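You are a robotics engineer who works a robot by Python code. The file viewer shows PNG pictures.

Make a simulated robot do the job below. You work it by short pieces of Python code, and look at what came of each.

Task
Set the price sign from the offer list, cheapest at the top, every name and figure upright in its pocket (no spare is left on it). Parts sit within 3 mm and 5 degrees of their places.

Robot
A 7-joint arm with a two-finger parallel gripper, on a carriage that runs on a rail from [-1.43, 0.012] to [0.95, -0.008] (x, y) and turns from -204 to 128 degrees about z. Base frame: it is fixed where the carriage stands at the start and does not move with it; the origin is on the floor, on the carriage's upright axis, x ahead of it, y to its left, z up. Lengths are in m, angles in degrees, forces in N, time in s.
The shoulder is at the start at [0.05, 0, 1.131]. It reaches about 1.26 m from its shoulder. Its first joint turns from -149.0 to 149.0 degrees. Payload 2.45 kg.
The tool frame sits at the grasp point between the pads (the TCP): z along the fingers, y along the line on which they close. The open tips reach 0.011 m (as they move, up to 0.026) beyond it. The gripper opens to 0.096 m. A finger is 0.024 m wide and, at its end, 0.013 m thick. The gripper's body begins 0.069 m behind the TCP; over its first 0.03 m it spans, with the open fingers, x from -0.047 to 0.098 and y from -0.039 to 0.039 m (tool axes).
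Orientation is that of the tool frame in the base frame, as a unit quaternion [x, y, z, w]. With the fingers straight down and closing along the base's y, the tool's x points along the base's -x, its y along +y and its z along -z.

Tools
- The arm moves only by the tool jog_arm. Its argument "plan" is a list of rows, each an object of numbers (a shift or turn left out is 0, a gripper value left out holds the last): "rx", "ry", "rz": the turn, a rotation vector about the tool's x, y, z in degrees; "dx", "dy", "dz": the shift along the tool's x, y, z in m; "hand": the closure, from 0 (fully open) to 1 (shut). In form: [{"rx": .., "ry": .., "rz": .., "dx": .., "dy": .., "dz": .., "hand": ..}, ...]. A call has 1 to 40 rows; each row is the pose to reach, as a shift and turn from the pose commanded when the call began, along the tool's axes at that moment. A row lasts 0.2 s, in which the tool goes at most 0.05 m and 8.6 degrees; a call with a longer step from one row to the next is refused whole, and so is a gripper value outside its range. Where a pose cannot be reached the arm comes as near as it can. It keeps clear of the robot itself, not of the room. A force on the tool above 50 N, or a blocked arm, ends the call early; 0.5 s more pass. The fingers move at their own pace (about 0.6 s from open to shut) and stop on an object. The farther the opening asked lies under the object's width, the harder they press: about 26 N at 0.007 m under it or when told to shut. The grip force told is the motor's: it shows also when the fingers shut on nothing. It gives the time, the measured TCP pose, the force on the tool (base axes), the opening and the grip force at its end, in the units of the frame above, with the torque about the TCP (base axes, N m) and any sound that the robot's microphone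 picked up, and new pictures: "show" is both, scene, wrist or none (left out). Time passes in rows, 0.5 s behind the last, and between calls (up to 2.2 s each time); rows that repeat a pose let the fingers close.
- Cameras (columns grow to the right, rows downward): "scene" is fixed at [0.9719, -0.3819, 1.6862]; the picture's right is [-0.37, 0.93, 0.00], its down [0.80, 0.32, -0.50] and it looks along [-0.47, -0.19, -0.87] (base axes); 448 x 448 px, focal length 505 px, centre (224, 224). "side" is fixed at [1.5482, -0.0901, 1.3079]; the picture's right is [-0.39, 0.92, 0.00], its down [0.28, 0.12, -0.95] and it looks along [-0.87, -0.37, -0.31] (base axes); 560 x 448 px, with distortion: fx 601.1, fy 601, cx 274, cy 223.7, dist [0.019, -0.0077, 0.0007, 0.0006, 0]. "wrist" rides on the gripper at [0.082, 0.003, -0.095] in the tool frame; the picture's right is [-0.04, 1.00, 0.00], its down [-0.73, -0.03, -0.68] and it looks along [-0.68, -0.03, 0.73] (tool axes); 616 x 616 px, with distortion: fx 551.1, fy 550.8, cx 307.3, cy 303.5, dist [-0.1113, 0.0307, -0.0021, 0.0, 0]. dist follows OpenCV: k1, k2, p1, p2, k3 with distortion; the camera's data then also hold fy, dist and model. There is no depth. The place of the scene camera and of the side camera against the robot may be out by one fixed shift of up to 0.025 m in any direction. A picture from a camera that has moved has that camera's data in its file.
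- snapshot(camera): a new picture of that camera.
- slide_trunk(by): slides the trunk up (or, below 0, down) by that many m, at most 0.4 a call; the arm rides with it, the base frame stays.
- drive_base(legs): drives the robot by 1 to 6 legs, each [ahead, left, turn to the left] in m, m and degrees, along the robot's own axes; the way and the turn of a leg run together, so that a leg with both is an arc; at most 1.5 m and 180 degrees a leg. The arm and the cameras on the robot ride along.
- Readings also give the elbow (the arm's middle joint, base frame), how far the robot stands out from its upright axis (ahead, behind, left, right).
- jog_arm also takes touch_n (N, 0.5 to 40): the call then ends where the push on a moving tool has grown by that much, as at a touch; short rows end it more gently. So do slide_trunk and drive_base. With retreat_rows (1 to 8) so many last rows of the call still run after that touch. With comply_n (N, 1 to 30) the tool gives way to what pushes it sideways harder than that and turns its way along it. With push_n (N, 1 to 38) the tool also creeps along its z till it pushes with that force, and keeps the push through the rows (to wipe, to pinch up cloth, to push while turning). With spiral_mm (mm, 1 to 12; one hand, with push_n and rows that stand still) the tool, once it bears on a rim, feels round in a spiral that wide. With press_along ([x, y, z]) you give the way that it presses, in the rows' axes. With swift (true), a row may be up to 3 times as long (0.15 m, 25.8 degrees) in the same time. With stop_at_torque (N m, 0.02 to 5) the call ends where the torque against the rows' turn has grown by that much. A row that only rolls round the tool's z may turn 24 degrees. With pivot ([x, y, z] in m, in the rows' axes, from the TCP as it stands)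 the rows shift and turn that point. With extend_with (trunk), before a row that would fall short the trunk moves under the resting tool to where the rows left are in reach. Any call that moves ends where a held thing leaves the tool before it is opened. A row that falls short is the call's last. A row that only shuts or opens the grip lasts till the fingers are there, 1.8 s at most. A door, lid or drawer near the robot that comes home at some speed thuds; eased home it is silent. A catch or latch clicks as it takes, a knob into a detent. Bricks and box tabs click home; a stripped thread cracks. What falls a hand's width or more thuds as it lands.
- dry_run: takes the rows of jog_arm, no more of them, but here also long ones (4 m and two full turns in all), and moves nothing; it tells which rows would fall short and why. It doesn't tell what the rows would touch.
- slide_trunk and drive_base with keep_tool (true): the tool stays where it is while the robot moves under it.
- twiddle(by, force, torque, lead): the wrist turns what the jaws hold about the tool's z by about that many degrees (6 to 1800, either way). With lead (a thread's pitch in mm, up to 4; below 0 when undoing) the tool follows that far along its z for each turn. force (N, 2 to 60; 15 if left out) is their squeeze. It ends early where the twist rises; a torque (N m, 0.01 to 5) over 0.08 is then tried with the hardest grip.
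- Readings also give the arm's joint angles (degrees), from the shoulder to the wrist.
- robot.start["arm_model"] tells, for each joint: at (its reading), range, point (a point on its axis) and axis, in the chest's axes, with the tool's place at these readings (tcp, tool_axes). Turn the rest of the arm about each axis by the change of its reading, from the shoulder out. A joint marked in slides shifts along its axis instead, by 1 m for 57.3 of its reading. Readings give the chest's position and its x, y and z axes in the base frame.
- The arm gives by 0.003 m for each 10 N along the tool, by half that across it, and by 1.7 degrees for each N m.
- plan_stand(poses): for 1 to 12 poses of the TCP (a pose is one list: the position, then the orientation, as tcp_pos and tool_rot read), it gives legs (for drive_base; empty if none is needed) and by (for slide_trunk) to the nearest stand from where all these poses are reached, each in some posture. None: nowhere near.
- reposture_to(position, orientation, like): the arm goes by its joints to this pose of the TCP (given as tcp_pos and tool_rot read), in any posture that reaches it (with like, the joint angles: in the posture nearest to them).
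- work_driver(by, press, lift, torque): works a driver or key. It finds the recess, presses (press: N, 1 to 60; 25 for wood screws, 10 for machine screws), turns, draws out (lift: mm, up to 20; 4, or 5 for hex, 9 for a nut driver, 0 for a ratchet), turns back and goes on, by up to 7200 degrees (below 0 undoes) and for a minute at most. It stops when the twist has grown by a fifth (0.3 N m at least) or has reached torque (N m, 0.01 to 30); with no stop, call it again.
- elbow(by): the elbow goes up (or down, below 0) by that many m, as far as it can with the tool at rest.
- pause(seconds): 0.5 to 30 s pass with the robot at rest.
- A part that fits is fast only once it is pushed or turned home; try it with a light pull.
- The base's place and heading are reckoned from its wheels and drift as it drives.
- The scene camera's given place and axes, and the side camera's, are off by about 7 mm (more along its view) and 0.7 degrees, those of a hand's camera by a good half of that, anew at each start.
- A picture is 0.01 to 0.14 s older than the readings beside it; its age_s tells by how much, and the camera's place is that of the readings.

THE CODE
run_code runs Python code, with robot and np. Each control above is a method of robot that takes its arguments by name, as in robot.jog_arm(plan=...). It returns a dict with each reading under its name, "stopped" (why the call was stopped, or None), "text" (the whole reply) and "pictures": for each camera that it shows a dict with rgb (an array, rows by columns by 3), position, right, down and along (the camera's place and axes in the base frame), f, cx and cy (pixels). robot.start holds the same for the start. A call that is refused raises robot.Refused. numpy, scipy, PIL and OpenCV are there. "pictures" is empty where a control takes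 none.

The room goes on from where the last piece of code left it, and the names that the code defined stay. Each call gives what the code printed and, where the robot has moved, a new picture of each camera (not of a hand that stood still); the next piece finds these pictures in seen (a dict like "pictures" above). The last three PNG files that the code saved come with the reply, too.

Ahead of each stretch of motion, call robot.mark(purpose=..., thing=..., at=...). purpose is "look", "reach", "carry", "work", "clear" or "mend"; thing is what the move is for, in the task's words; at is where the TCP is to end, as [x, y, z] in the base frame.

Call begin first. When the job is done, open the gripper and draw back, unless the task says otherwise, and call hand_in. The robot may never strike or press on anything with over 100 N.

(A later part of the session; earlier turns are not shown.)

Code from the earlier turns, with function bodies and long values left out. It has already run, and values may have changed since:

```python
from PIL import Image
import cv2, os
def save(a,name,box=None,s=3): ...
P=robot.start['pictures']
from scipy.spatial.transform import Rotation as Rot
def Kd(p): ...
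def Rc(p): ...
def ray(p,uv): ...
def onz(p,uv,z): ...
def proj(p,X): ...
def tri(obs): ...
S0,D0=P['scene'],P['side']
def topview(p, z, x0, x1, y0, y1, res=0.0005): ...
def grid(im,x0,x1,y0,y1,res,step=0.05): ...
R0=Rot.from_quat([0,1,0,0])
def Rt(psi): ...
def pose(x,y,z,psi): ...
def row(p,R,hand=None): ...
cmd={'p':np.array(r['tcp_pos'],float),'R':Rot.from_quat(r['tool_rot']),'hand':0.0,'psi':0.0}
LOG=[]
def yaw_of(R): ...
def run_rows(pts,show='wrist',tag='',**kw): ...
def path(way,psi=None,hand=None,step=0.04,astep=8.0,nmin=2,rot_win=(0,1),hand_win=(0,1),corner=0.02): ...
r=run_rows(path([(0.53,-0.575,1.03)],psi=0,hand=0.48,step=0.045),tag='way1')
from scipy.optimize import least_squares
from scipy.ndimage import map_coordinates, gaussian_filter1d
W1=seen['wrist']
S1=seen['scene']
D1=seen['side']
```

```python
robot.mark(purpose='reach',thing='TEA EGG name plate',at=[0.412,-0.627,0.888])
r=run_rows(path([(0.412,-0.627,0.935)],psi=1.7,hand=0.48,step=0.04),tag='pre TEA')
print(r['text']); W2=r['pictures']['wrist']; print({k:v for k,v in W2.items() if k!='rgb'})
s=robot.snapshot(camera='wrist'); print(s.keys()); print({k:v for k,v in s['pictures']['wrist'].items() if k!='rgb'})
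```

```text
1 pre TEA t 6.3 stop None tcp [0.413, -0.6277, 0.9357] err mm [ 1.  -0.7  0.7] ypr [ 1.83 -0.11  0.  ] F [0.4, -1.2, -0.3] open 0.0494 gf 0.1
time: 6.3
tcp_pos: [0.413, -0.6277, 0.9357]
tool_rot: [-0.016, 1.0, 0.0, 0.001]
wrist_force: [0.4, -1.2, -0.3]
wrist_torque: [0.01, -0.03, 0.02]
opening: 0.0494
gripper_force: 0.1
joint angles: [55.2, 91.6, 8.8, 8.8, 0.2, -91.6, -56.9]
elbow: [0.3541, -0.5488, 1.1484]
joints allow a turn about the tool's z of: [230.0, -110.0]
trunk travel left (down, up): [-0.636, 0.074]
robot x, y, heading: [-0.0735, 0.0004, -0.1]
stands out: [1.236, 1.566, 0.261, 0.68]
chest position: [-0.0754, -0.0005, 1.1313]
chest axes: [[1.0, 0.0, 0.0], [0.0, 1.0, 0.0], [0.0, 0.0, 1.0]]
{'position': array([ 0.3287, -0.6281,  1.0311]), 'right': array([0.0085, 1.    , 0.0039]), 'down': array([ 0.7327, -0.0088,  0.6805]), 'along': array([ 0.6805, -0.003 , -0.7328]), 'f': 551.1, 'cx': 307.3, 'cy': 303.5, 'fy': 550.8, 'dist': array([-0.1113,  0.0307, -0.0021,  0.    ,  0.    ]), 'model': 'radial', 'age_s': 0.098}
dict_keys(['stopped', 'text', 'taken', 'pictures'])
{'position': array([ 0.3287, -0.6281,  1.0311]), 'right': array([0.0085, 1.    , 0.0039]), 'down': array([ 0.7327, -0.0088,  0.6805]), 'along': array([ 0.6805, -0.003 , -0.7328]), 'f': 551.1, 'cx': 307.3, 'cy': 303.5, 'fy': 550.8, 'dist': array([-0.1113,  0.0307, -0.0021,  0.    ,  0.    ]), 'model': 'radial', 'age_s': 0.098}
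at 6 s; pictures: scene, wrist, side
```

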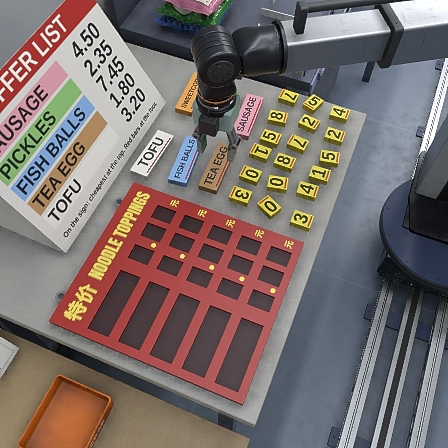

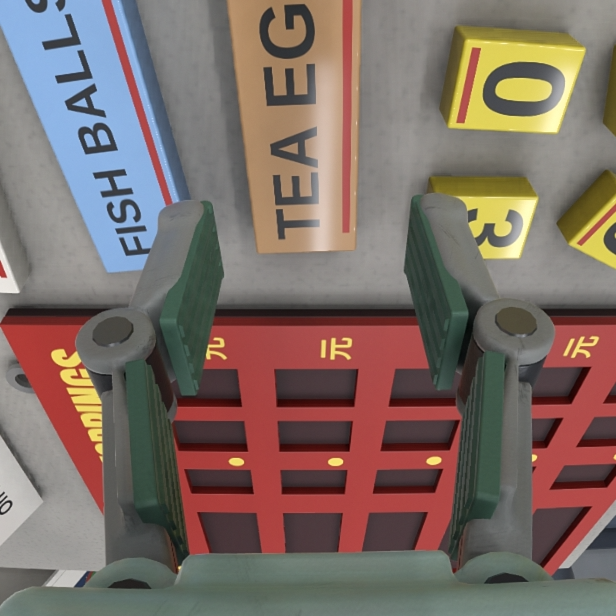

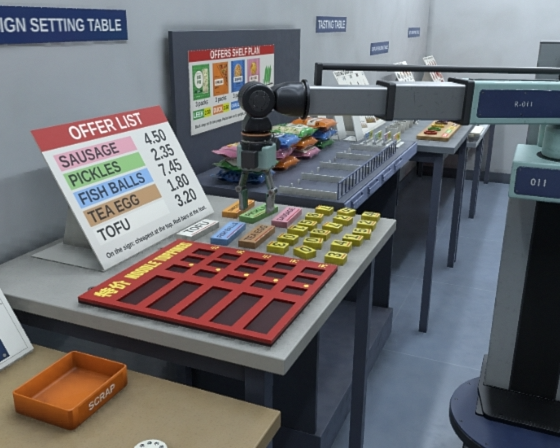

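```python
def mount(r,p):
    R=Rot.from_quat(r['tool_rot']); return R.inv().apply(p['position']-np.array(r['tcp_pos'])), R.inv()*Rot.from_matrix(Rc(p))
ms=[mount(robot.start,P['wrist']),mount(LOG[0],W1),mount(LOG[1],W2)]
for t,R in ms: print(t,R.as_rotvec(degrees=True))
MT=np.mean([m[0] for m in ms],axis=0); MR=Rot.concatenate([m[1] for m in ms]).mean()
def setpose(p,pos,M):
    q=dict(p); q['position']=np.array(pos); q['right'],q['down'],q['along']=M[:,0],M[:,1],M[:,2]; return q
def tool_of(p):
    R=Rot.from_matrix(Rc(p))*MR.inv(); return p['position']-R.apply(MT),R
def wcam(p,he,tp=None,tR=None):
    if tp is None: tp,tR=tool_of(p)
    return setpose(p,tp+tR.apply(MT+he[:3]),(tR*Rot.from_rotvec(he[3:])*MR).as_matrix())
def fcam(p,d): return setpose(p,p['position']+d[:3],Rot.from_rotvec(d[3:]).as_matrix()@Rc(p))
# sign: x,y,z,yaw, pitch, xn,x1,x3, wn,wd,h, xl,xr,yt,yb
SG=np.array([0.586,-0.565,0.875,np.radians(-1.06),0.0553,0.1430,0.0480,-0.0402,0.1122,0.0290,0.0380,0.2115,-0.0825,-0.1950,0.1415])
def s2w(sg,L):
    L=np.atleast_2d(L); c,s=np.cos(sg[3]),np.sin(sg[3])
    return np.c_[sg[0]+c*L[:,0]-s*L[:,1],sg[1]+s*L[:,0]+c*L[:,1],np.full(len(L),sg[2])]
def pocket(sg,i,j): return np.array([[sg[5],sg[6],0,sg[7]][j],(i-2)*sg[4]]),(sg[8] if j==0 else sg[9]),sg[10]
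CS=np.array([(-1,-1),(1,-1),(1,1),(-1,1)],float)
def sedges(sg):
    A=[];B=[]
    for i in range(5):
        for j in range(4):
            c,w,h=pocket(sg,i,j); C=c+CS*[w/2,h/2]
            for k in range(4): A.append(C[k]);B.append(C[(k+1)%4])
    C=np.array([(sg[12],sg[13]),(sg[12],sg[14]),(sg[11],sg[14]),(sg[11],sg[13])])
    for k in range(4): A.append(C[k]);B.append(C[(k+1)%4])
    return s2w(sg,np.array(A)),s2w(sg,np.array(B))   # red lies right of A->B
def samp(img,uv): return np.stack([map_coordinates(img[...,k],[uv[...,1],uv[...,0]],order=1,mode='nearest') for k in range(3)],-1)
def sign_obs(cam,sg,rad=4,skip=(),outline=False):
    img=cam['rgb'].astype(float); H,Wd=img.shape[:2]; A,B=sedges(sg); out=[]
    ts=np.arange(-rad-3,rad+3.01,0.25)
    for e,(a,b) in enumerate(zip(A,B)):
        if e//4 in skip or (e>=80 and not outline): continue
        Ln=np.linalg.norm(b-a); d=(b-a)/Ln; n=np.array([d[1],-d[0],0])
        for t in np.linspace(0.004,Ln-0.004,max(4,int(Ln/0.012))):
            X=a+d*t; Xc=(X-cam['position'])@Rc(cam)
            if Xc[2]<0.03 or np.hypot(*Xc[:2])>0.95*Xc[2]: continue
            u,u2,u3=proj(cam,[X,X+d*1e-3,X+n*1e-3])
            if not(8<u[0]<Wd-8 and 8<u[1]<H-8): continue
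            td=(u2-u)/np.linalg.norm(u2-u); nn=np.array([td[1],-td[0]]); nn*=np.sign(nn@(u3-u))
            pr=np.mean([samp(img,u+o*td+ts[:,None]*nn) for o in(-1,0,1)],axis=0)
            g=gaussian_filter1d(pr[:,0],2.5,order=1)*4; g[:11]=0;g[-11:]=0
            k=int(np.argmax(g))
            if k<=11 or k>=len(ts)-12 or g[k]<15: continue
            hi,lo=pr[k+10],pr[k-10]
            if not(hi[0]>120 and hi[0]>1.4*hi[1]): continue
            if e<80 and not(lo[0]<115 and lo[0]>lo[1]*1.08): continue
            off=0.5*(g[k-1]-g[k+1])/(g[k-1]-2*g[k]+g[k+1])*0.25
            out.append((e,*(u+(ts[k]+off)*nn)))
    return np.array(out).reshape(-1,3)
def undist(p,uv):
    K,d=Kd(p); n=cv2.undistortPointsIter(np.asarray(uv,float).reshape(-1,1,2),K,d,None,None,(3,50,1e-9)).reshape(-1,2); return np.c_[n,np.ones(len(n))]
def line_res(cam,A,B,nrm):
    M=np.array([cam['right'],cam['down'],cam['along']]).T
    a=(A-cam['position'])@M;b=(B-cam['position'])@M; l=np.cross(a,b); l/=np.hypot(l[:,0],l[:,1])[:,None]
    return (l*nrm).sum(1)*cam['f']
def overlay(cam,A,B,name,obs=None,s=2,box=None):
    im=cv2.resize(np.ascontiguousarray(cam['rgb']),None,fx=s,fy=s,interpolation=cv2.INTER_CUBIC)
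    for a,b in zip(A,B):
        X=a+np.linspace(0,1,8)[:,None]*(b-a); Xc=(X-cam['position'])@Rc(cam); ok=(Xc[:,2]>0.02)&(np.hypot(Xc[:,0],Xc[:,1])<1.1*Xc[:,2])
        if ok.sum()>1: cv2.polylines(im,[(((proj(cam,X[ok])+.5)*s-.5)*16).astype(np.int32)],False,(0,255,255),1,cv2.LINE_AA,4)
    if obs is not None:
        for o in obs: cv2.circle(im,tuple(int(round(v)) for v in (o[1:]+.5)*s-.5),1,(255,255,255),-1)
    if box: im=im[box[1]*s:box[3]*s,box[0]*s:box[2]*s]
    Image.fromarray(im).save(name)
# first: dots only, for a start
def dot(p,uv,rad=12):
    a=p['rgb'].astype(float);u,v=int(uv[0]),int(uv[1]);w=a[v-rad:v+rad+1,u-rad:u+rad+1]; m=np.clip(w[...,1]-w[...,2]-25,0,70)*(w[...,0]>150)
    yy,xx=np.mgrid[v-rad:v+rad+1,u-rad:u+rad+1]; return np.array([(xx*m).sum(),(yy*m).sum()])/m.sum()
for a,b in [((148,214),(236,461)),((249,212),(335,461)),((352,209),(434,460))]:
    print(tri([(W1,dot(W1,a)),(W2,dot(W2,b))]))
```

```text
[ 0.0832  0.0026 -0.0964] [-32.9896 -34.3213  87.5087]
[ 0.0832  0.0031 -0.0958] [-32.9919 -34.2787  87.7253]
[ 0.0841  0.0023 -0.0956] [-33.1116 -34.1476  87.6783]
(array([ 0.622 , -0.6727,  0.8548]), [np.float64(0.0003448290740467144), np.float64(0.0003448290740469126)])
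(array([ 0.6233, -0.6128,  0.8545]), [np.float64(0.0002845409129405015), np.float64(0.00028454091294052023)])
(array([ 0.6244, -0.5528,  0.8542]), [np.float64(0.00017736593130544343), np.float64(0.00017736593130542028)])
at 6 s; pictures: none, as the robot has not moved
```

```python
k=0.060/0.0553
SG=np.array([0.5974,-0.565,0.8545,np.radians(-1.06),0.060,0.1430*k,0.0480*k,-0.0402*k,0.1122*k,0.0290*k,0.0380*k,0.2115*k,-0.0825*k,-0.1950*k,0.1415*k])
HE=np.zeros(6)
def fit_cam(cam,sg,rads=(8,4,2.5),skip=(),sp=0.02,sr=0.03):
    d=np.zeros(6)
    for rad in rads:
        ob=sign_obs(fcam(cam,d),sg,rad,skip); A,B=sedges(sg); e=ob[:,0].astype(int); nr=undist(cam,ob[:,1:])
        f=lambda d: np.r_[line_res(fcam(cam,d),A[e],B[e],nr),d[:3]/sp,d[3:]/sr]
        s=least_squares(f,d,loss='soft_l1',f_scale=0.4,x_scale=0.001); d=s.x
    return d,ob,np.median(np.abs(s.fun))
for nm,c in (('W1',W1),('W2',W2),('S',fcam(S1,np.array([0.004,-0.006,0,0,0,0])))):
    d,ob,m=fit_cam(c,SG,rads=(8,4,2.5) if nm!='S' else (4,3,2)); print(nm,d,len(ob),m)
    overlay(fcam(c,d),*sedges(SG),nm+'.png',ob)
```

```text
W1 [ 0.     -0.0006  0.0017  0.0021  0.003   0.001 ] 300 0.23957615615058164
W2 [ 0.0002  0.0018  0.0019  0.0011  0.005  -0.0048] 223 0.20464210651229275
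S [ 0.0139  0.0003  0.0174  0.0037  0.0026 -0.0048] 380 0.06608654514817414
at 6 s; pictures: W1.png, W2.png, S.png
```

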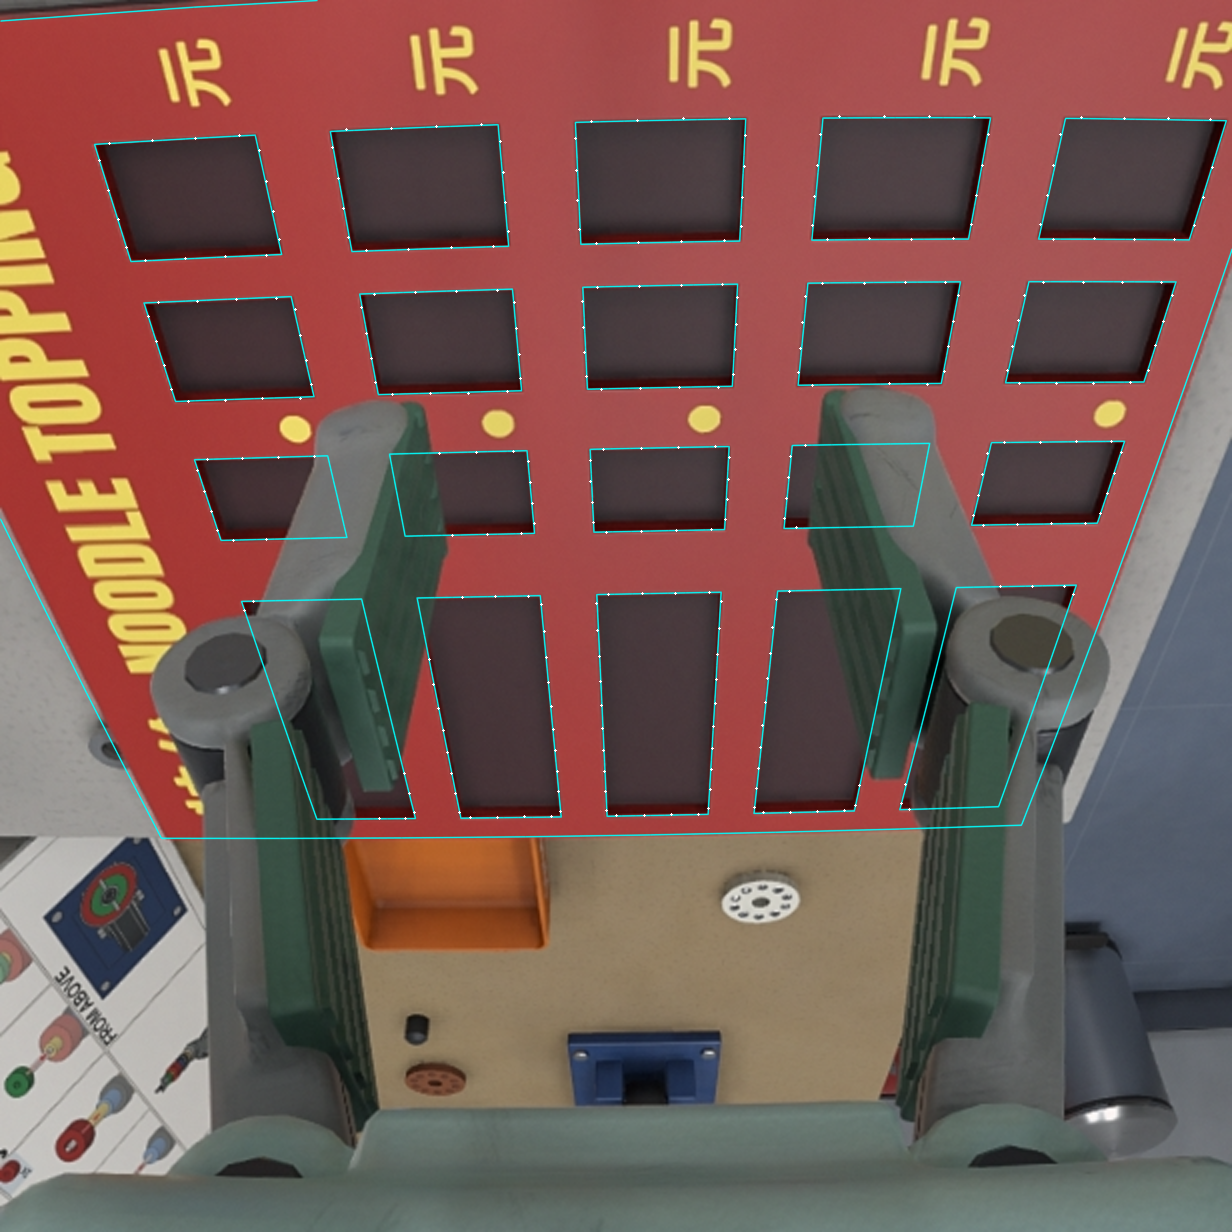

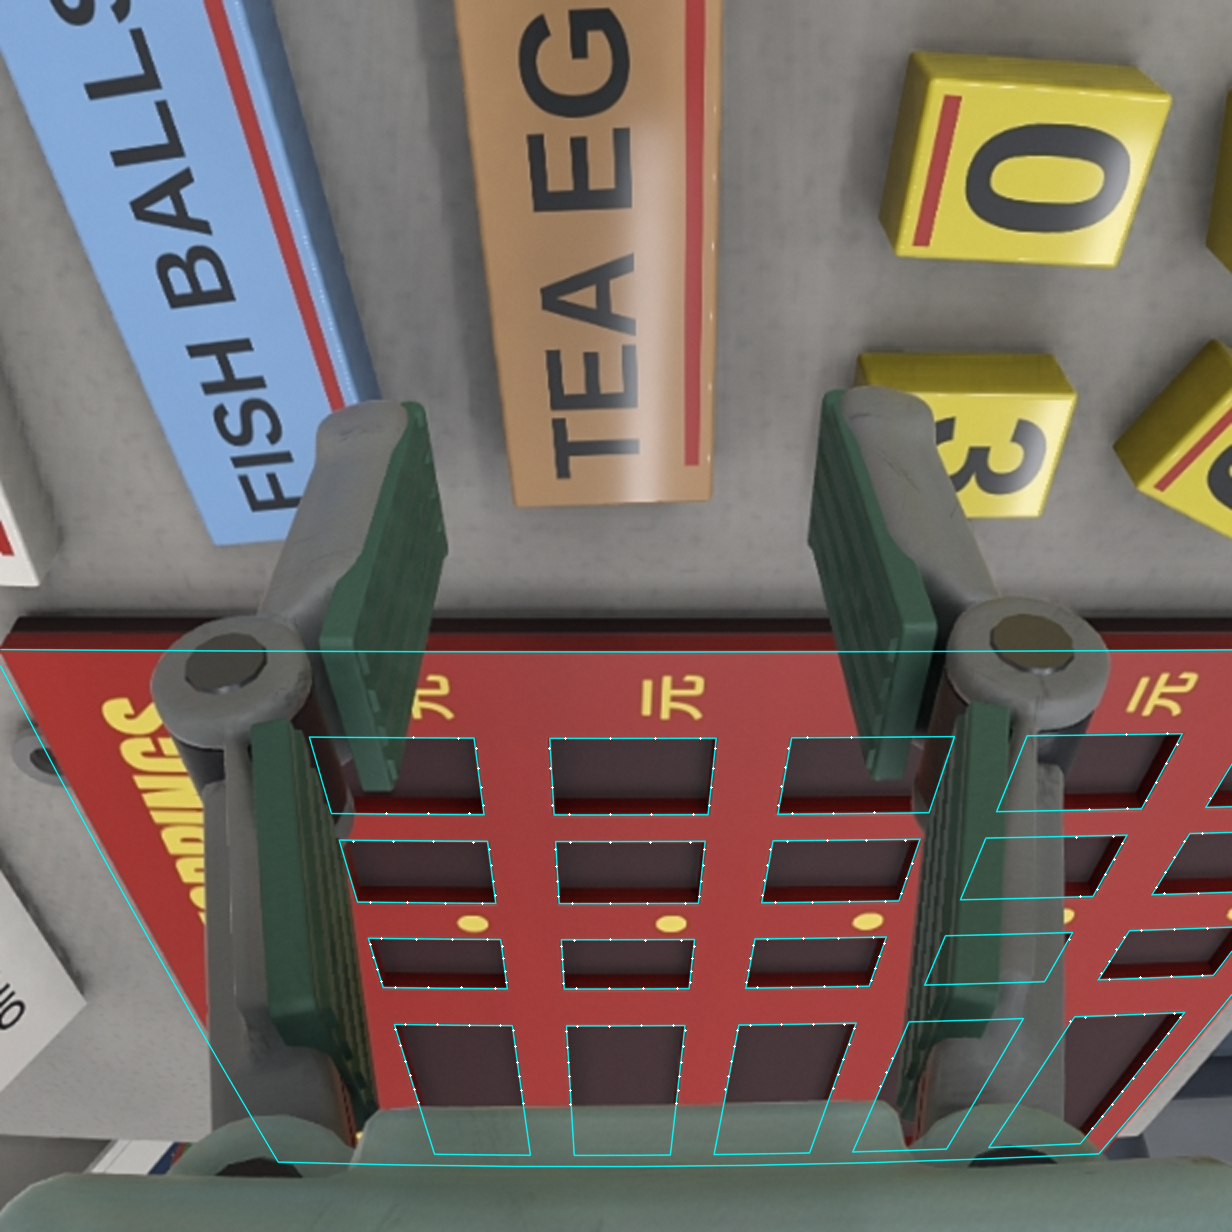

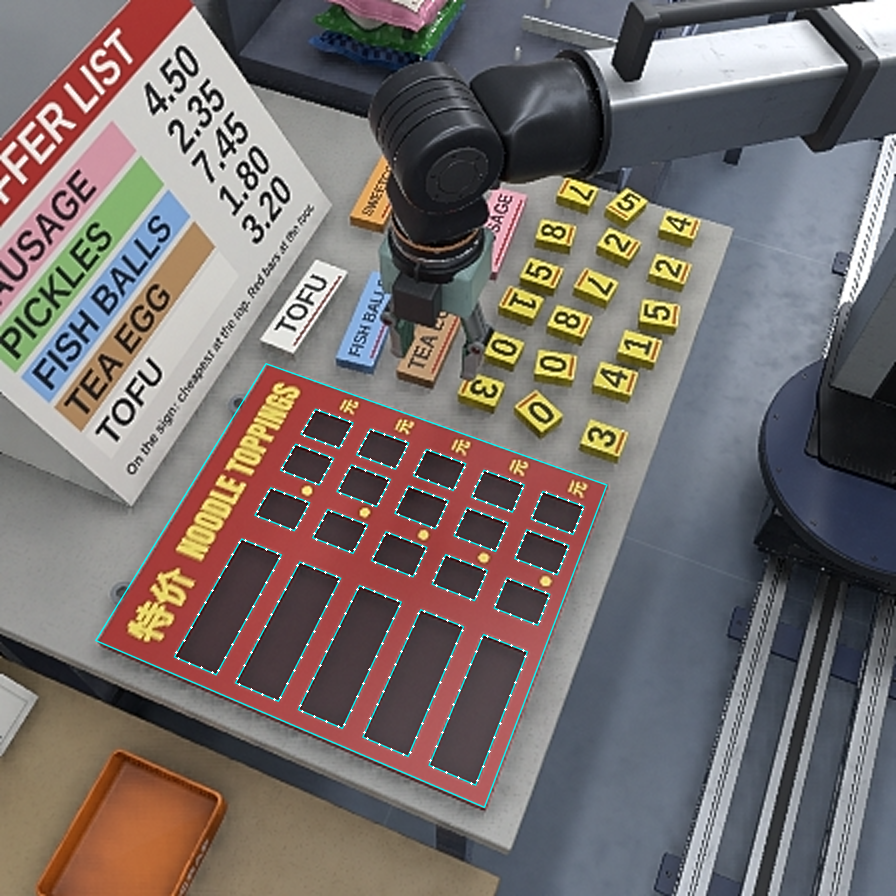

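```python
def view_of(r,pic=None,cp=None,cpsi=None):
    pic=pic or r['pictures']['wrist']; tp,tR=tool_of(pic)
    ps=[tp,np.array(r['tcp_pos'])]; Rs=[tR,Rot.from_quat(r['tool_rot'])]
    if cp is not None: ps.append(np.array(cp)); Rs.append(Rt(cpsi))
    return dict(pic=pic,tp=np.mean(ps,axis=0),tR=Rot.concatenate(Rs).mean(),d=np.zeros(6),skip=())
def vtool(v,d=None):
    d=v['d'] if d is None else d; return v['tp']+d[:3],Rot.from_rotvec(d[3:])*v['tR']
def vcam(v,he=None,d=None): return wcam(v['pic'],HE if he is None else he,*vtool(v,d))
def add_obs(v,rads=(7,4,2.5)):
    d,ob,m=fit_cam(vcam(v),SG,rads,v['skip'],sp=0.003,sr=0.008); v['ob']=ob; v['nr']=undist(v['pic'],ob[:,1:]); return v
VIEWS=[add_obs(view_of(LOG[0],W1,(0.53,-0.575,1.03),0)),add_obs(view_of(LOG[1],W2,(0.412,-0.627,0.935),1.7))]
DS=np.array([0.0179,-0.0057,0.0174,0.0037,0.0026,-0.0048])
FO={}
FO['S']=sign_obs(fcam(S1,DS),SG,2)
# side start from sign corners
Cw=s2w(SG,np.array([(SG[12],SG[13]),(SG[11],SG[13]),(SG[11],SG[14]),(SG[12],SG[14])])); uv=np.array([(477,447),(176,622),(755,752),(952,527)])/3+[20,90]-.5
DD=least_squares(lambda d:np.r_[(proj(fcam(D1,d),Cw)-uv).ravel(),d[:3]/0.02,d[3:]/0.015],np.zeros(6)).x
c=fcam(D1,DD); d,ob,m=fit_cam(c,SG,(2,2)); DD=DD+d; FO['D']=ob; print(DD,len(ob),m)
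def bundle(fix_t=True,pitch=None):
    global SG,HE,DS,DD
    x0=np.r_[SG[:11],HE,DS,DD,0,0,0,np.concatenate([v['d'] for v in VIEWS])]
    nS,nD=undist(S1,FO['S'][:,1:]),undist(D1,FO['D'][:,1:]); he0=HE.copy()
    def f(x):
        sg=np.r_[x[:11],SG[11:]]; he=x[11:17]; A,B=sedges(sg); R=[]
        for c,ob,nr,b in ((fcam(S1,x[17:23]),FO['S'],nS,x[29]),(fcam(D1,x[23:29]),FO['D'],nD,x[30])):
            e=ob[:,0].astype(int); R.append((line_res(c,A[e],B[e],nr)-b)/0.3)
        for i,v in enumerate(VIEWS):
            e=v['ob'][:,0].astype(int); R.append((line_res(vcam(v,he,x[32+6*i:38+6*i]),A[e],B[e],v['nr'])-x[31])/0.3)
        R=np.concatenate(R); R=np.sign(R)*np.sqrt(2*(np.sqrt(1+R*R)-1))
        dv=x[32:].reshape(-1,6)
        return np.r_[R,(dv[:,:3]/0.0005).ravel(),(dv[:,3:]/0.002).ravel(),(he[:3]-he0[:3])/(1e-5 if fix_t else np.array([0.004,0.004,1e-5])),he[3:]/0.007,x[17:20]/0.03,x[20:23]/0.015,x[23:26]/0.03,x[26:29]/0.015,0 if pitch is None else (x[4]-pitch)/1e-6]
    s=least_squares(f,x0,x_scale=0.001); x=s.x
    SG=np.r_[x[:11],SG[11:]];HE=x[11:17];DS=x[17:23];DD=x[23:29]
    for i,v in enumerate(VIEWS): v['d']=x[32+6*i:38+6*i]
    print('SG',np.round(SG[:11]*1e3,2),'yaw',np.degrees(SG[3]));print('HE',HE[:3]*1e3,np.degrees(HE[3:]));print(DS,DD,'bias',x[29:32],'med',np.median(np.abs(s.fun))*0.3)
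    for v in VIEWS: print(np.round(v['tp'],3),np.round(v['d'][:3]*1e3,2),np.round(np.degrees(v['d'][3:]),2))
bundle()
C2=vcam(VIEWS[1]);CS_=fcam(S0,DS);CD_=fcam(D0,DD)
for a,b in [((928,86),(622,523)),((1170,96),(712,556)),((1115,266),(683,610)),((897,256),(595,575)),((514,506),(392,624)),((711,499),(482,653))]:
    print(tri([(C2,np.array(a)/2-.5),(CS_,np.array(b)/5+[120,60]-.5)]))
save(W2['rgb'],'a.png',(420,10,616,290),4)
```

```text
[ 0.0167 -0.0155 -0.0027  0.0094 -0.0061 -0.0081] 314 0.13565988407524046
SG [ 596.85 -564.1   853.    -10.87   59.94  154.74   51.92  -43.92  121.88   31.94   42.  ] yaw -0.6227435170844355
HE [0. 0. 0.] [-0.1148  0.2218 -0.2963]
[ 0.0151 -0.0015  0.015   0.0031  0.0022  0.0029] [ 0.0093 -0.0072 -0.0044  0.009  -0.0071  0.0005] bias [-0.149  -0.2548 -0.3775] med 0.055531755753660046
[ 0.531 -0.575  1.029] [ 0.07 -0.18 -0.05] [-0.    0.03  0.13]
[ 0.412 -0.628  0.935] [-0.07  0.19  0.05] [ 0.01 -0.01 -0.11]
(array([ 0.3812, -0.5786,  0.8563]), [np.float64(0.00012743175591770235), np.float64(0.00012743175591770008)])
(array([ 0.3821, -0.5387,  0.8546]), [np.float64(0.0003797645643365743), np.float64(0.0003797645643366454)])
(array([ 0.4116, -0.5401,  0.8544]), [np.float64(0.00020140505632522466), np.float64(0.0002014050563253606)])
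(array([ 0.4097, -0.5793,  0.8558]), [np.float64(0.00017631190617638763), np.float64(0.00017631190617659694)])
(array([ 0.4629, -0.6475,  0.855 ]), [np.float64(0.00012966359734872937), np.float64(0.0001296635973488499)])
(array([ 0.462 , -0.6082,  0.8545]), [np.float64(4.379273076711927e-05), np.float64(4.3792730767024e-05)])
at 6 s; pictures: a.png
```

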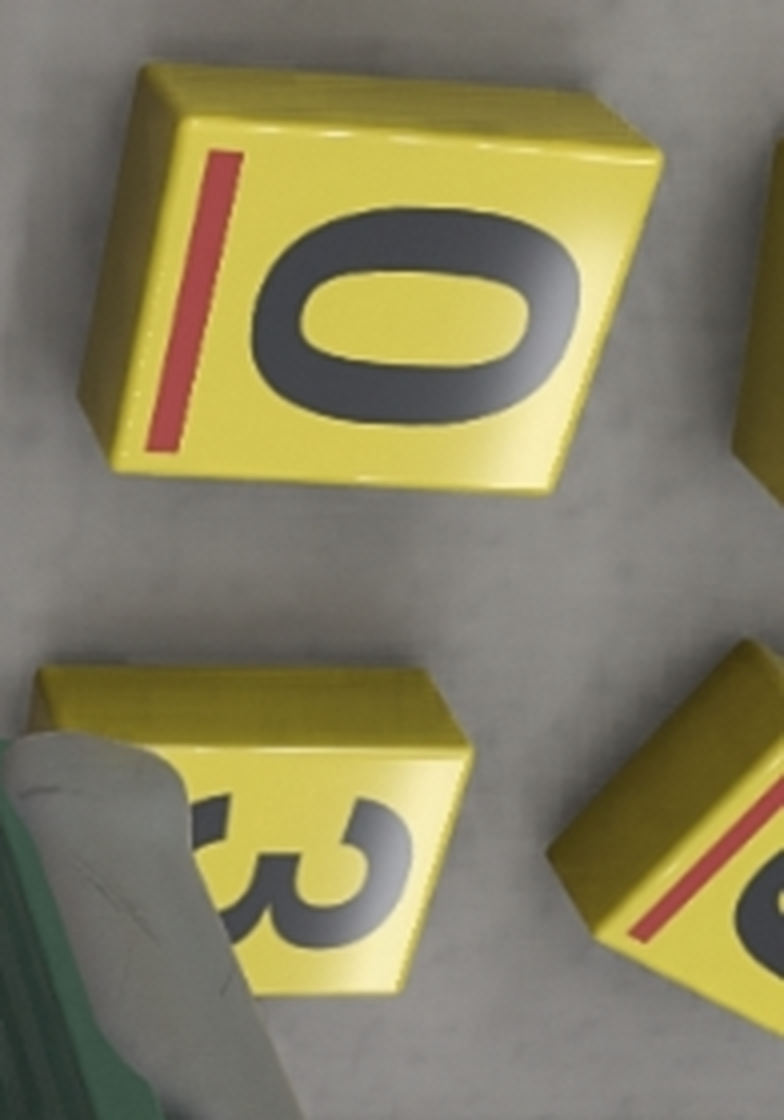

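```python
bundle(pitch=0.060)
C2=vcam(VIEWS[1]);CS_=fcam(S0,DS);CD_=fcam(D0,DD)
def drop(cam,uvt,uvb,zt):
    T=onz(cam,uvt,zt)[0]; v=ray(cam,uvb)[0]; o=cam['position']; X=o+v*(T[0]-o[0])/v[0]; return X[2],zt-X[2]
print('pocket',drop(C2,(315,407),(315,397),SG[2]),'sign',drop(C2,(315,325),(315,308.3),SG[2]))
for zt in (0.854,0.856,0.858): print('tile',zt,drop(C2,(500,10+747/4-.5),(492,10+666/4-.5),zt),np.linalg.norm(np.diff(onz(C2,[(420+38/4,10+666/4),(420+428/4,10+666/4)],zt-0.016),axis=0)),np.linalg.norm(np.diff(onz(C2,[(513/2,503/2),(712/2,497/2)],zt),axis=0)))
CT=wcam(W2,HE,np.zeros(3),Rot.identity())
for a,b in [((447,551),(809,541)),((425,407),(824,395)),((355,637),(903,623)),((392,790),(874,778)),((226,662),(1032,642))]:
    va,vb=ray(CT,[np.array(a)/2-.5,np.array(b)/2-.5]); o=CT['position']
    s=least_squares(lambda t:(o+t[1]*vb)-(o+t[0]*va)-[0,0.0494,0],[.1,.1]); print(o+s.x[0]*va,o+s.x[1]*vb,'mid',o+(s.x[0]*va+s.x[1]*vb)/2)
print(W2['rgb'][300:330,315]); print(W2['rgb'][392:412,315])
save(W2['rgb'],'a.png',(140,185,260,410),5);save(W2['rgb'],'b.png',(380,185,500,410),5)
```

```text
SG [ 597.07 -564.06  852.77  -10.87   60.    154.9    51.98  -43.97  122.01   31.97   42.04] yaw -0.622681074961801
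HE [0. 0. 0.] [-0.1149  0.2215 -0.2964]
[ 0.0157 -0.0013  0.0157  0.0031  0.0023  0.0029] [ 0.0105 -0.0067 -0.0042  0.009  -0.0071  0.0005] bias [-0.1489 -0.2547 -0.3773] med 0.05555651147999922
[ 0.531 -0.575  1.029] [ 0.13 -0.16 -0.01] [-0.    0.03  0.13]
[ 0.412 -0.628  0.935] [-0.13  0.16  0.  ] [ 0.01 -0.01 -0.11]
pocket (np.float64(0.8460487384635936), np.float64(0.006725126341445398)) sign (np.float64(0.8416156280787318), np.float64(0.011158236726307225))
tile 0.854 (np.float64(0.8388431942660151), np.float64(0.015156805733984924)) 0.039668869518594094 0.039992363773972306
tile 0.856 (np.float64(0.8410143106372808), np.float64(0.014985689362719157)) 0.039258116695541634 0.03954086045015554
tile 0.858 (np.float64(0.8431854270085466), np.float64(0.01481457299145339)) 0.03884736387248918 0.03908935712633866
[-0.0116 -0.0234  0.0202] [-0.0117  0.026   0.0202] mid [-0.0117  0.0013  0.0202]
[ 0.0108 -0.0232  0.0212] [0.0107 0.0262 0.0212] mid [0.0107 0.0015 0.0212]
[ 0.0154 -0.0231 -0.0246] [ 0.0153  0.0263 -0.0247] mid [ 0.0153  0.0016 -0.0246]
[-0.0055 -0.0233 -0.0257] [-0.0055  0.0261 -0.0257] mid [-0.0055  0.0014 -0.0257]
[ 0.0366 -0.0229 -0.0487] [ 0.0364  0.0265 -0.0488] mid [ 0.0365  0.0018 -0.0488]
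[[103 101  98]
 [ 99  98  95]
 [ 94  93  91]
 [ 90  88  86]
 [ 80  78  76]
 [ 68  67  65]
 [ 66  65  63]
 [ 63  61  60]
 [ 60  57  56]
 [ 33  28  28]
 [ 24  17  18]
 [ 28  20  21]
 [ 31  22  22]
 [ 31  22  22]
 [ 31  22  21]
 [ 34  23  22]
 [ 55  37  36]
 [ 72  41  39]
 [ 77  31  29]
 [ 82  29  26]
 [ 83  28  25]
 [ 83  28  25]
 [ 82  28  24]
 [ 84  29  25]
 [ 86  28  25]
 [106  43  40]
 [146  73  72]
 [156  74  74]
 [159  72  72]
 [157  69  68]]
[[ 64  50  53]
 [ 61  48  50]
 [ 58  45  48]
 [ 54  41  44]
 [ 52  39  42]
 [ 52  37  39]
 [ 55  34  35]
 [ 46  16  16]
 [ 50  11  10]
 [ 53  10   9]
 [ 56   9   8]
 [ 59   9   7]
 [ 69  15  13]
 [ 72  13  11]
 [ 87  22  21]
 [134  59  59]
 [160  75  75]
 [158  66  66]
 [160  66  65]
 [160  66  65]]
at 6 s; pictures: a.png, b.png
```

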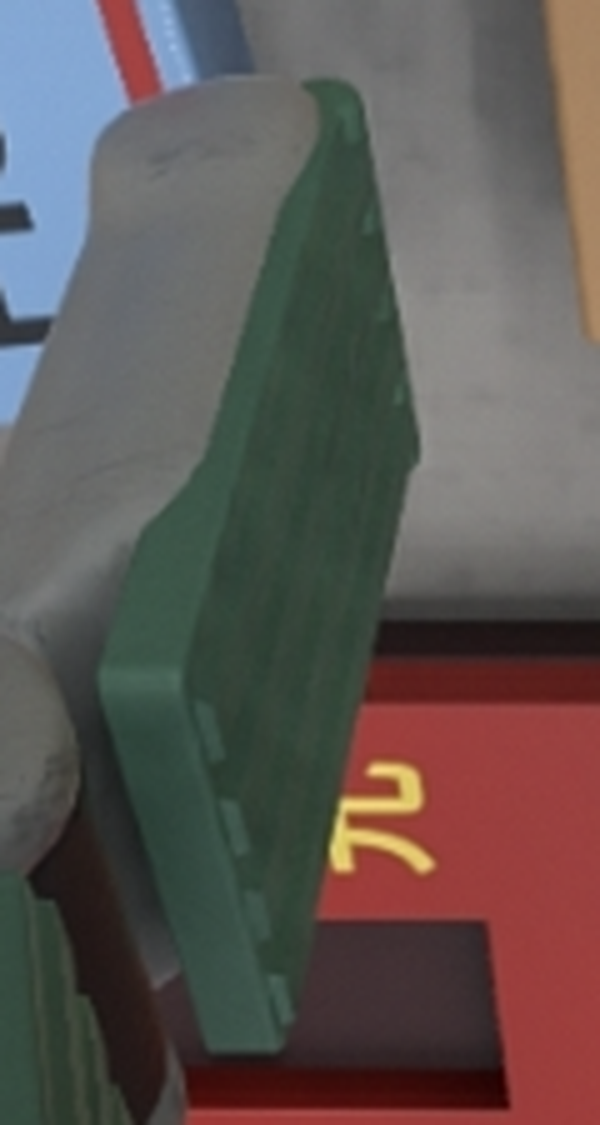

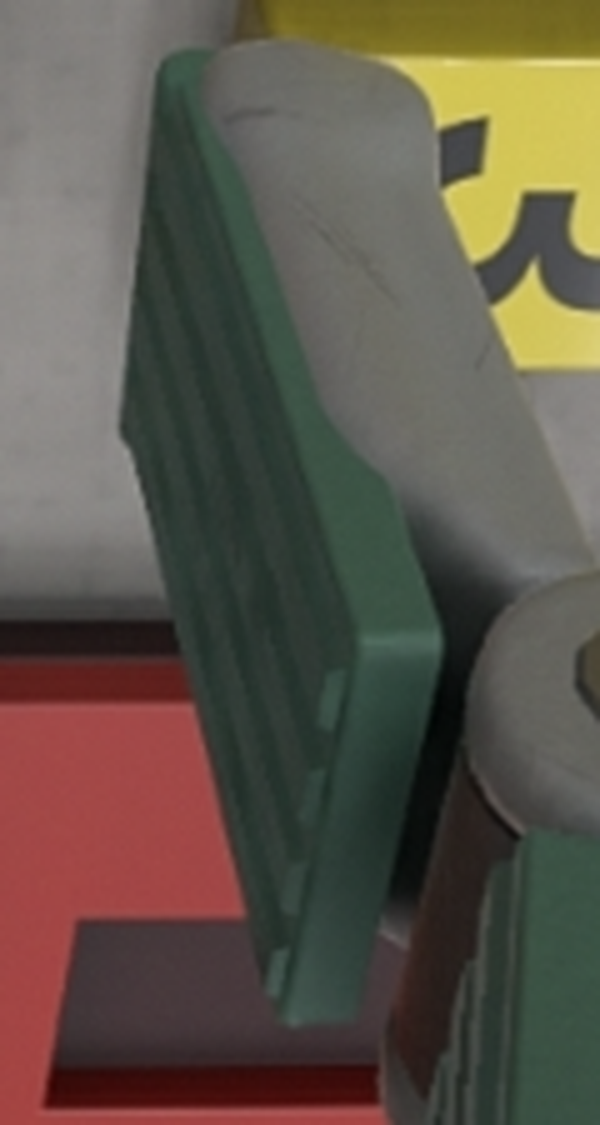

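```python
W0=P['wrist']
save(W0['rgb'],'a.png',(0,220,150,460),5);save(W0['rgb'],'b.png',(466,210,616,450),5)
```

```text
at 6 s; pictures: a.png, b.png
```

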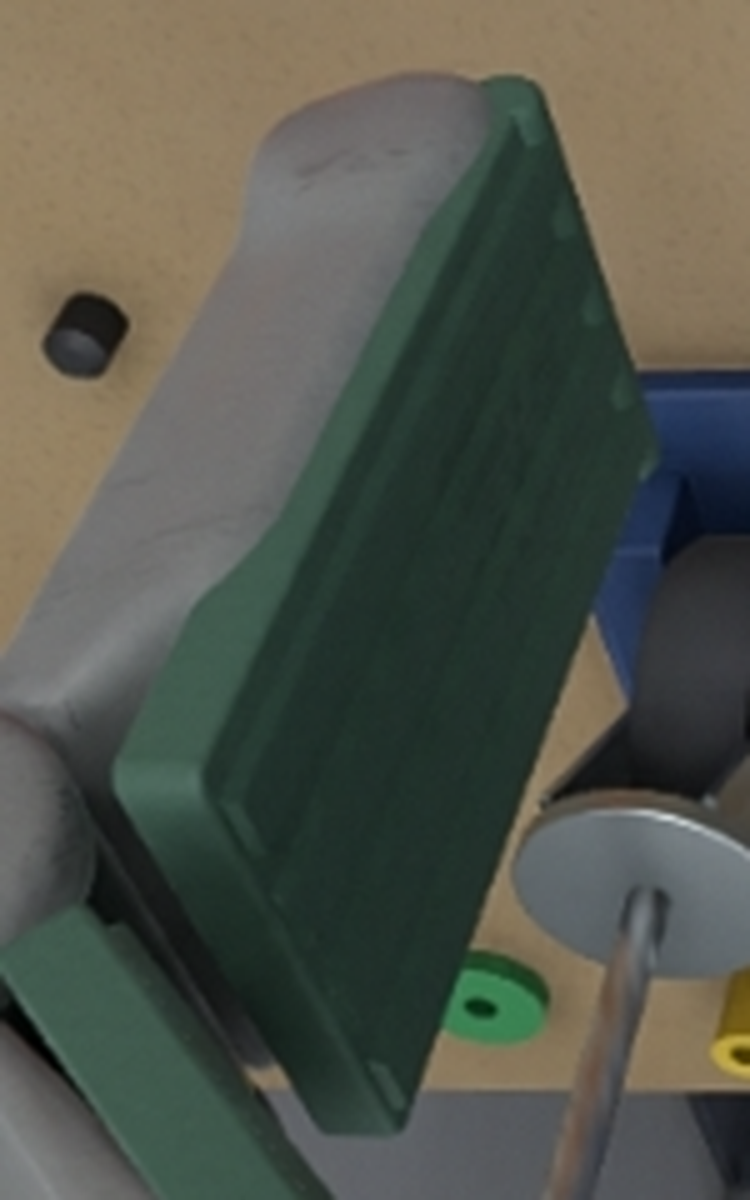

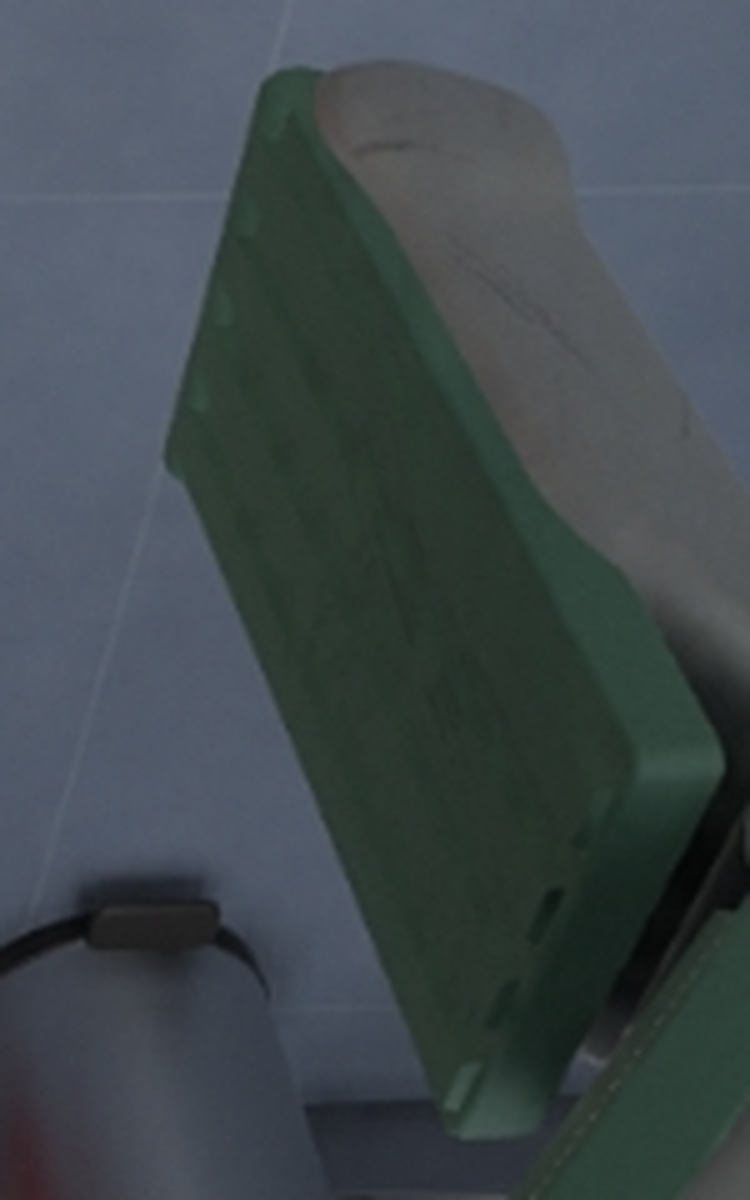

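```python
def mid(a,b,w):
    va,vb=ray(CT,[a,b]); o=CT['position']
    s=least_squares(lambda t:(t[1]*vb)-(t[0]*va)-[0,w,0],[.1,.1]); return o+(s.x[0]*va+s.x[1]*vb)/2
for nm,(a0,b0,a1,b1) in dict(tipfar=((658,455),(165,460),(420,455),(121,428)),tipnear=((540,85),(263,78),(358,88),(161,58)),topnear=((203,772),(636,768),(182,678),(360,641)),topfar=((403,1132),(452,1135),(282,1052),(286,1023))).items():
    for dl in (0,0.0015):
        print(nm,dl,mid(np.array(a0)/5+[0,220]-.5,np.array(b0)/5+[466,210]-.5,0.0964+dl)*1e3,mid(np.array(a1)/5+[140,185]-.5,np.array(b1)/5+[380,185]-.5,0.0494+dl)*1e3)
ZT=0.8565
save(grid(topview(CS_,ZT,0.10,0.52,-0.82,-0.38,0.0004),0.10,0.52,-0.82,-0.38,0.0004),'a.png',s=1)
save(grid(topview(C2,ZT,0.10,0.52,-0.82,-0.38,0.0004),0.10,0.52,-0.82,-0.38,0.0004),'b.png',s=1)
```

```text
tipfar 0 [-13.6045   1.2628   8.7622] [-12.1553   1.3418  20.641 ]
tipfar 0.0015 [-15.1153   1.241   10.3911] [-15.0596   1.3016  24.1804]
tipnear 0 [9.998  1.3962 9.2667] [11.2861  1.4491 20.6837]
tipnear 0.0015 [ 8.8544  1.3765 10.9035] [ 9.0936  1.4122 24.2244]
topnear 0 [ 11.9881   1.4552 -34.9314] [ 15.461    1.5334 -25.2886]
topnear 0.0015 [ 10.8755   1.4364 -33.9824] [ 13.3952   1.499  -23.1439]
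topfar 0 [-10.4943   1.3032 -34.9584] [ -5.6818   1.4967 -25.7163]
topfar 0.0015 [-11.9567   1.282  -34.0098] [ -8.3896   1.4612 -23.5845]
code3:6: RuntimeWarning: overflow encountered in cast
  uv=proj(p,W).astype(np.float32)
at 6 s; pictures: a.png, b.png
```

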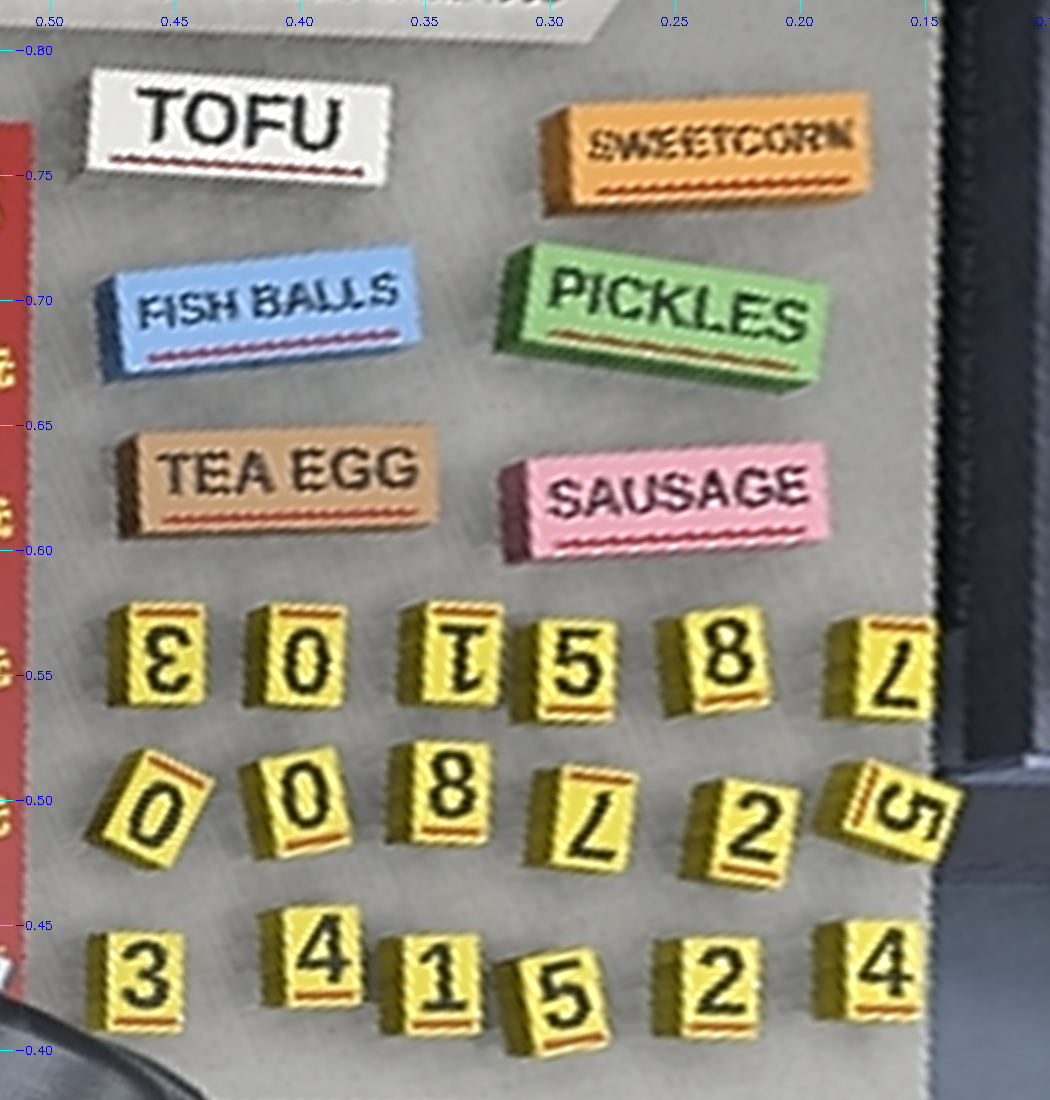

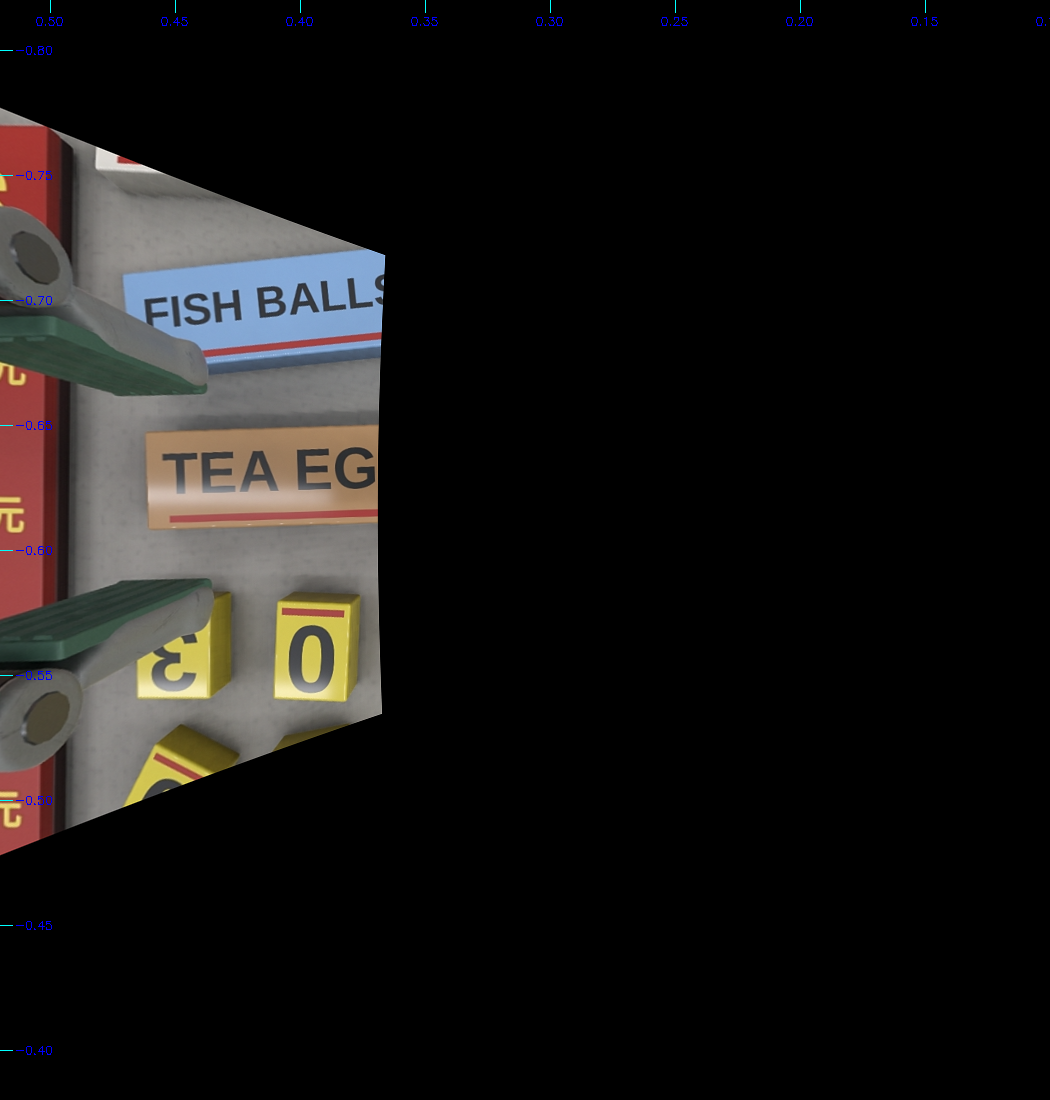

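```python
import warnings; warnings.filterwarnings('ignore')
HE[:3]=(0.003,-0.0014,0); SG[0]-=0.003; SG[1]-=0.0014; DS[:2]-=(0.003,0.0014); DD[:2]-=(0.003,0.0014)
bundle(pitch=0.060)
C2=vcam(VIEWS[1]);CS_=fcam(S0,DS);CD_=fcam(D0,DD)
ZT=0.856
def px(c,r): return [0.52-c*0.0004-0.003,-0.82+r*0.0004-0.0014]
T={'TEA':px(291,477)+[1.9],'PICK':px(678,315)+[-9],'TOFU':px(240,128)+[-3],'SAUS':px(678,500)+[3],'FISH':px(269,309)+[5.7],
 '3A':px(169,652)+[181],'0A':px(310,653)+[179],'1A':px(466,651)+[179],'5A':px(580,670)+[-1],'8A':px(730,658)+[9],'7A':px(898,668)+[179],
 '0B1':px(160,810)+[151],'0B2':px(307,801)+[13],'8B':px(453,791)+[-1],'7B':px(596,819)+[174],'2B':px(755,834)+[-9],'5B':px(905,814)+[-109],
 '3C':px(146,982)+[-1],'4C1':px(324,955)+[1],'1C':px(443,984)+[0.5],'5C':px(565,1002)+[11],'2C':px(722,988)+[0],'4C2':px(884,968)+[1]}
def local(cam,t,z,wx,wy,res=0.0001):
    xs=np.arange(wx,-wx,-res); ys=np.arange(-wy,wy,res); X,Y=np.meshgrid(xs,ys)
    W=Rot.from_euler('z',t[2],degrees=True).apply(np.c_[X.ravel(),Y.ravel(),np.zeros(X.size)])+[t[0],t[1],z]
    uv=proj(cam,W).astype(np.float32)
    return cv2.remap(np.ascontiguousarray(cam['rgb']),uv[:,0].reshape(X.shape),uv[:,1].reshape(X.shape),cv2.INTER_CUBIC)
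save(local(C2,T['0A'],ZT,0.025,0.025,0.00005),'a.png',s=1); save(local(C2,T['TEA'],ZT,0.07,0.025),'b.png',s=1)
```

```text
SG [ 594.08 -565.43  852.77  -10.5    60.    154.9    51.98  -43.97  122.01   31.97   42.04] yaw -0.6013627633556393
HE [ 3.  -1.4  0. ] [-0.1149  0.2213 -0.3169]
[ 0.0127 -0.0025  0.0157  0.0031  0.0023  0.0033] [ 0.0073 -0.0077 -0.0042  0.009  -0.0071  0.0009] bias [-0.1489 -0.2547 -0.3771] med 0.05550537634698515
[ 0.531 -0.575  1.029] [ 0.14 -0.18 -0.01] [-0.    0.03  0.13]
[ 0.412 -0.628  0.935] [-0.14  0.18  0.01] [ 0.01 -0.01 -0.1 ]
at 6 s; pictures: a.png, b.png
```

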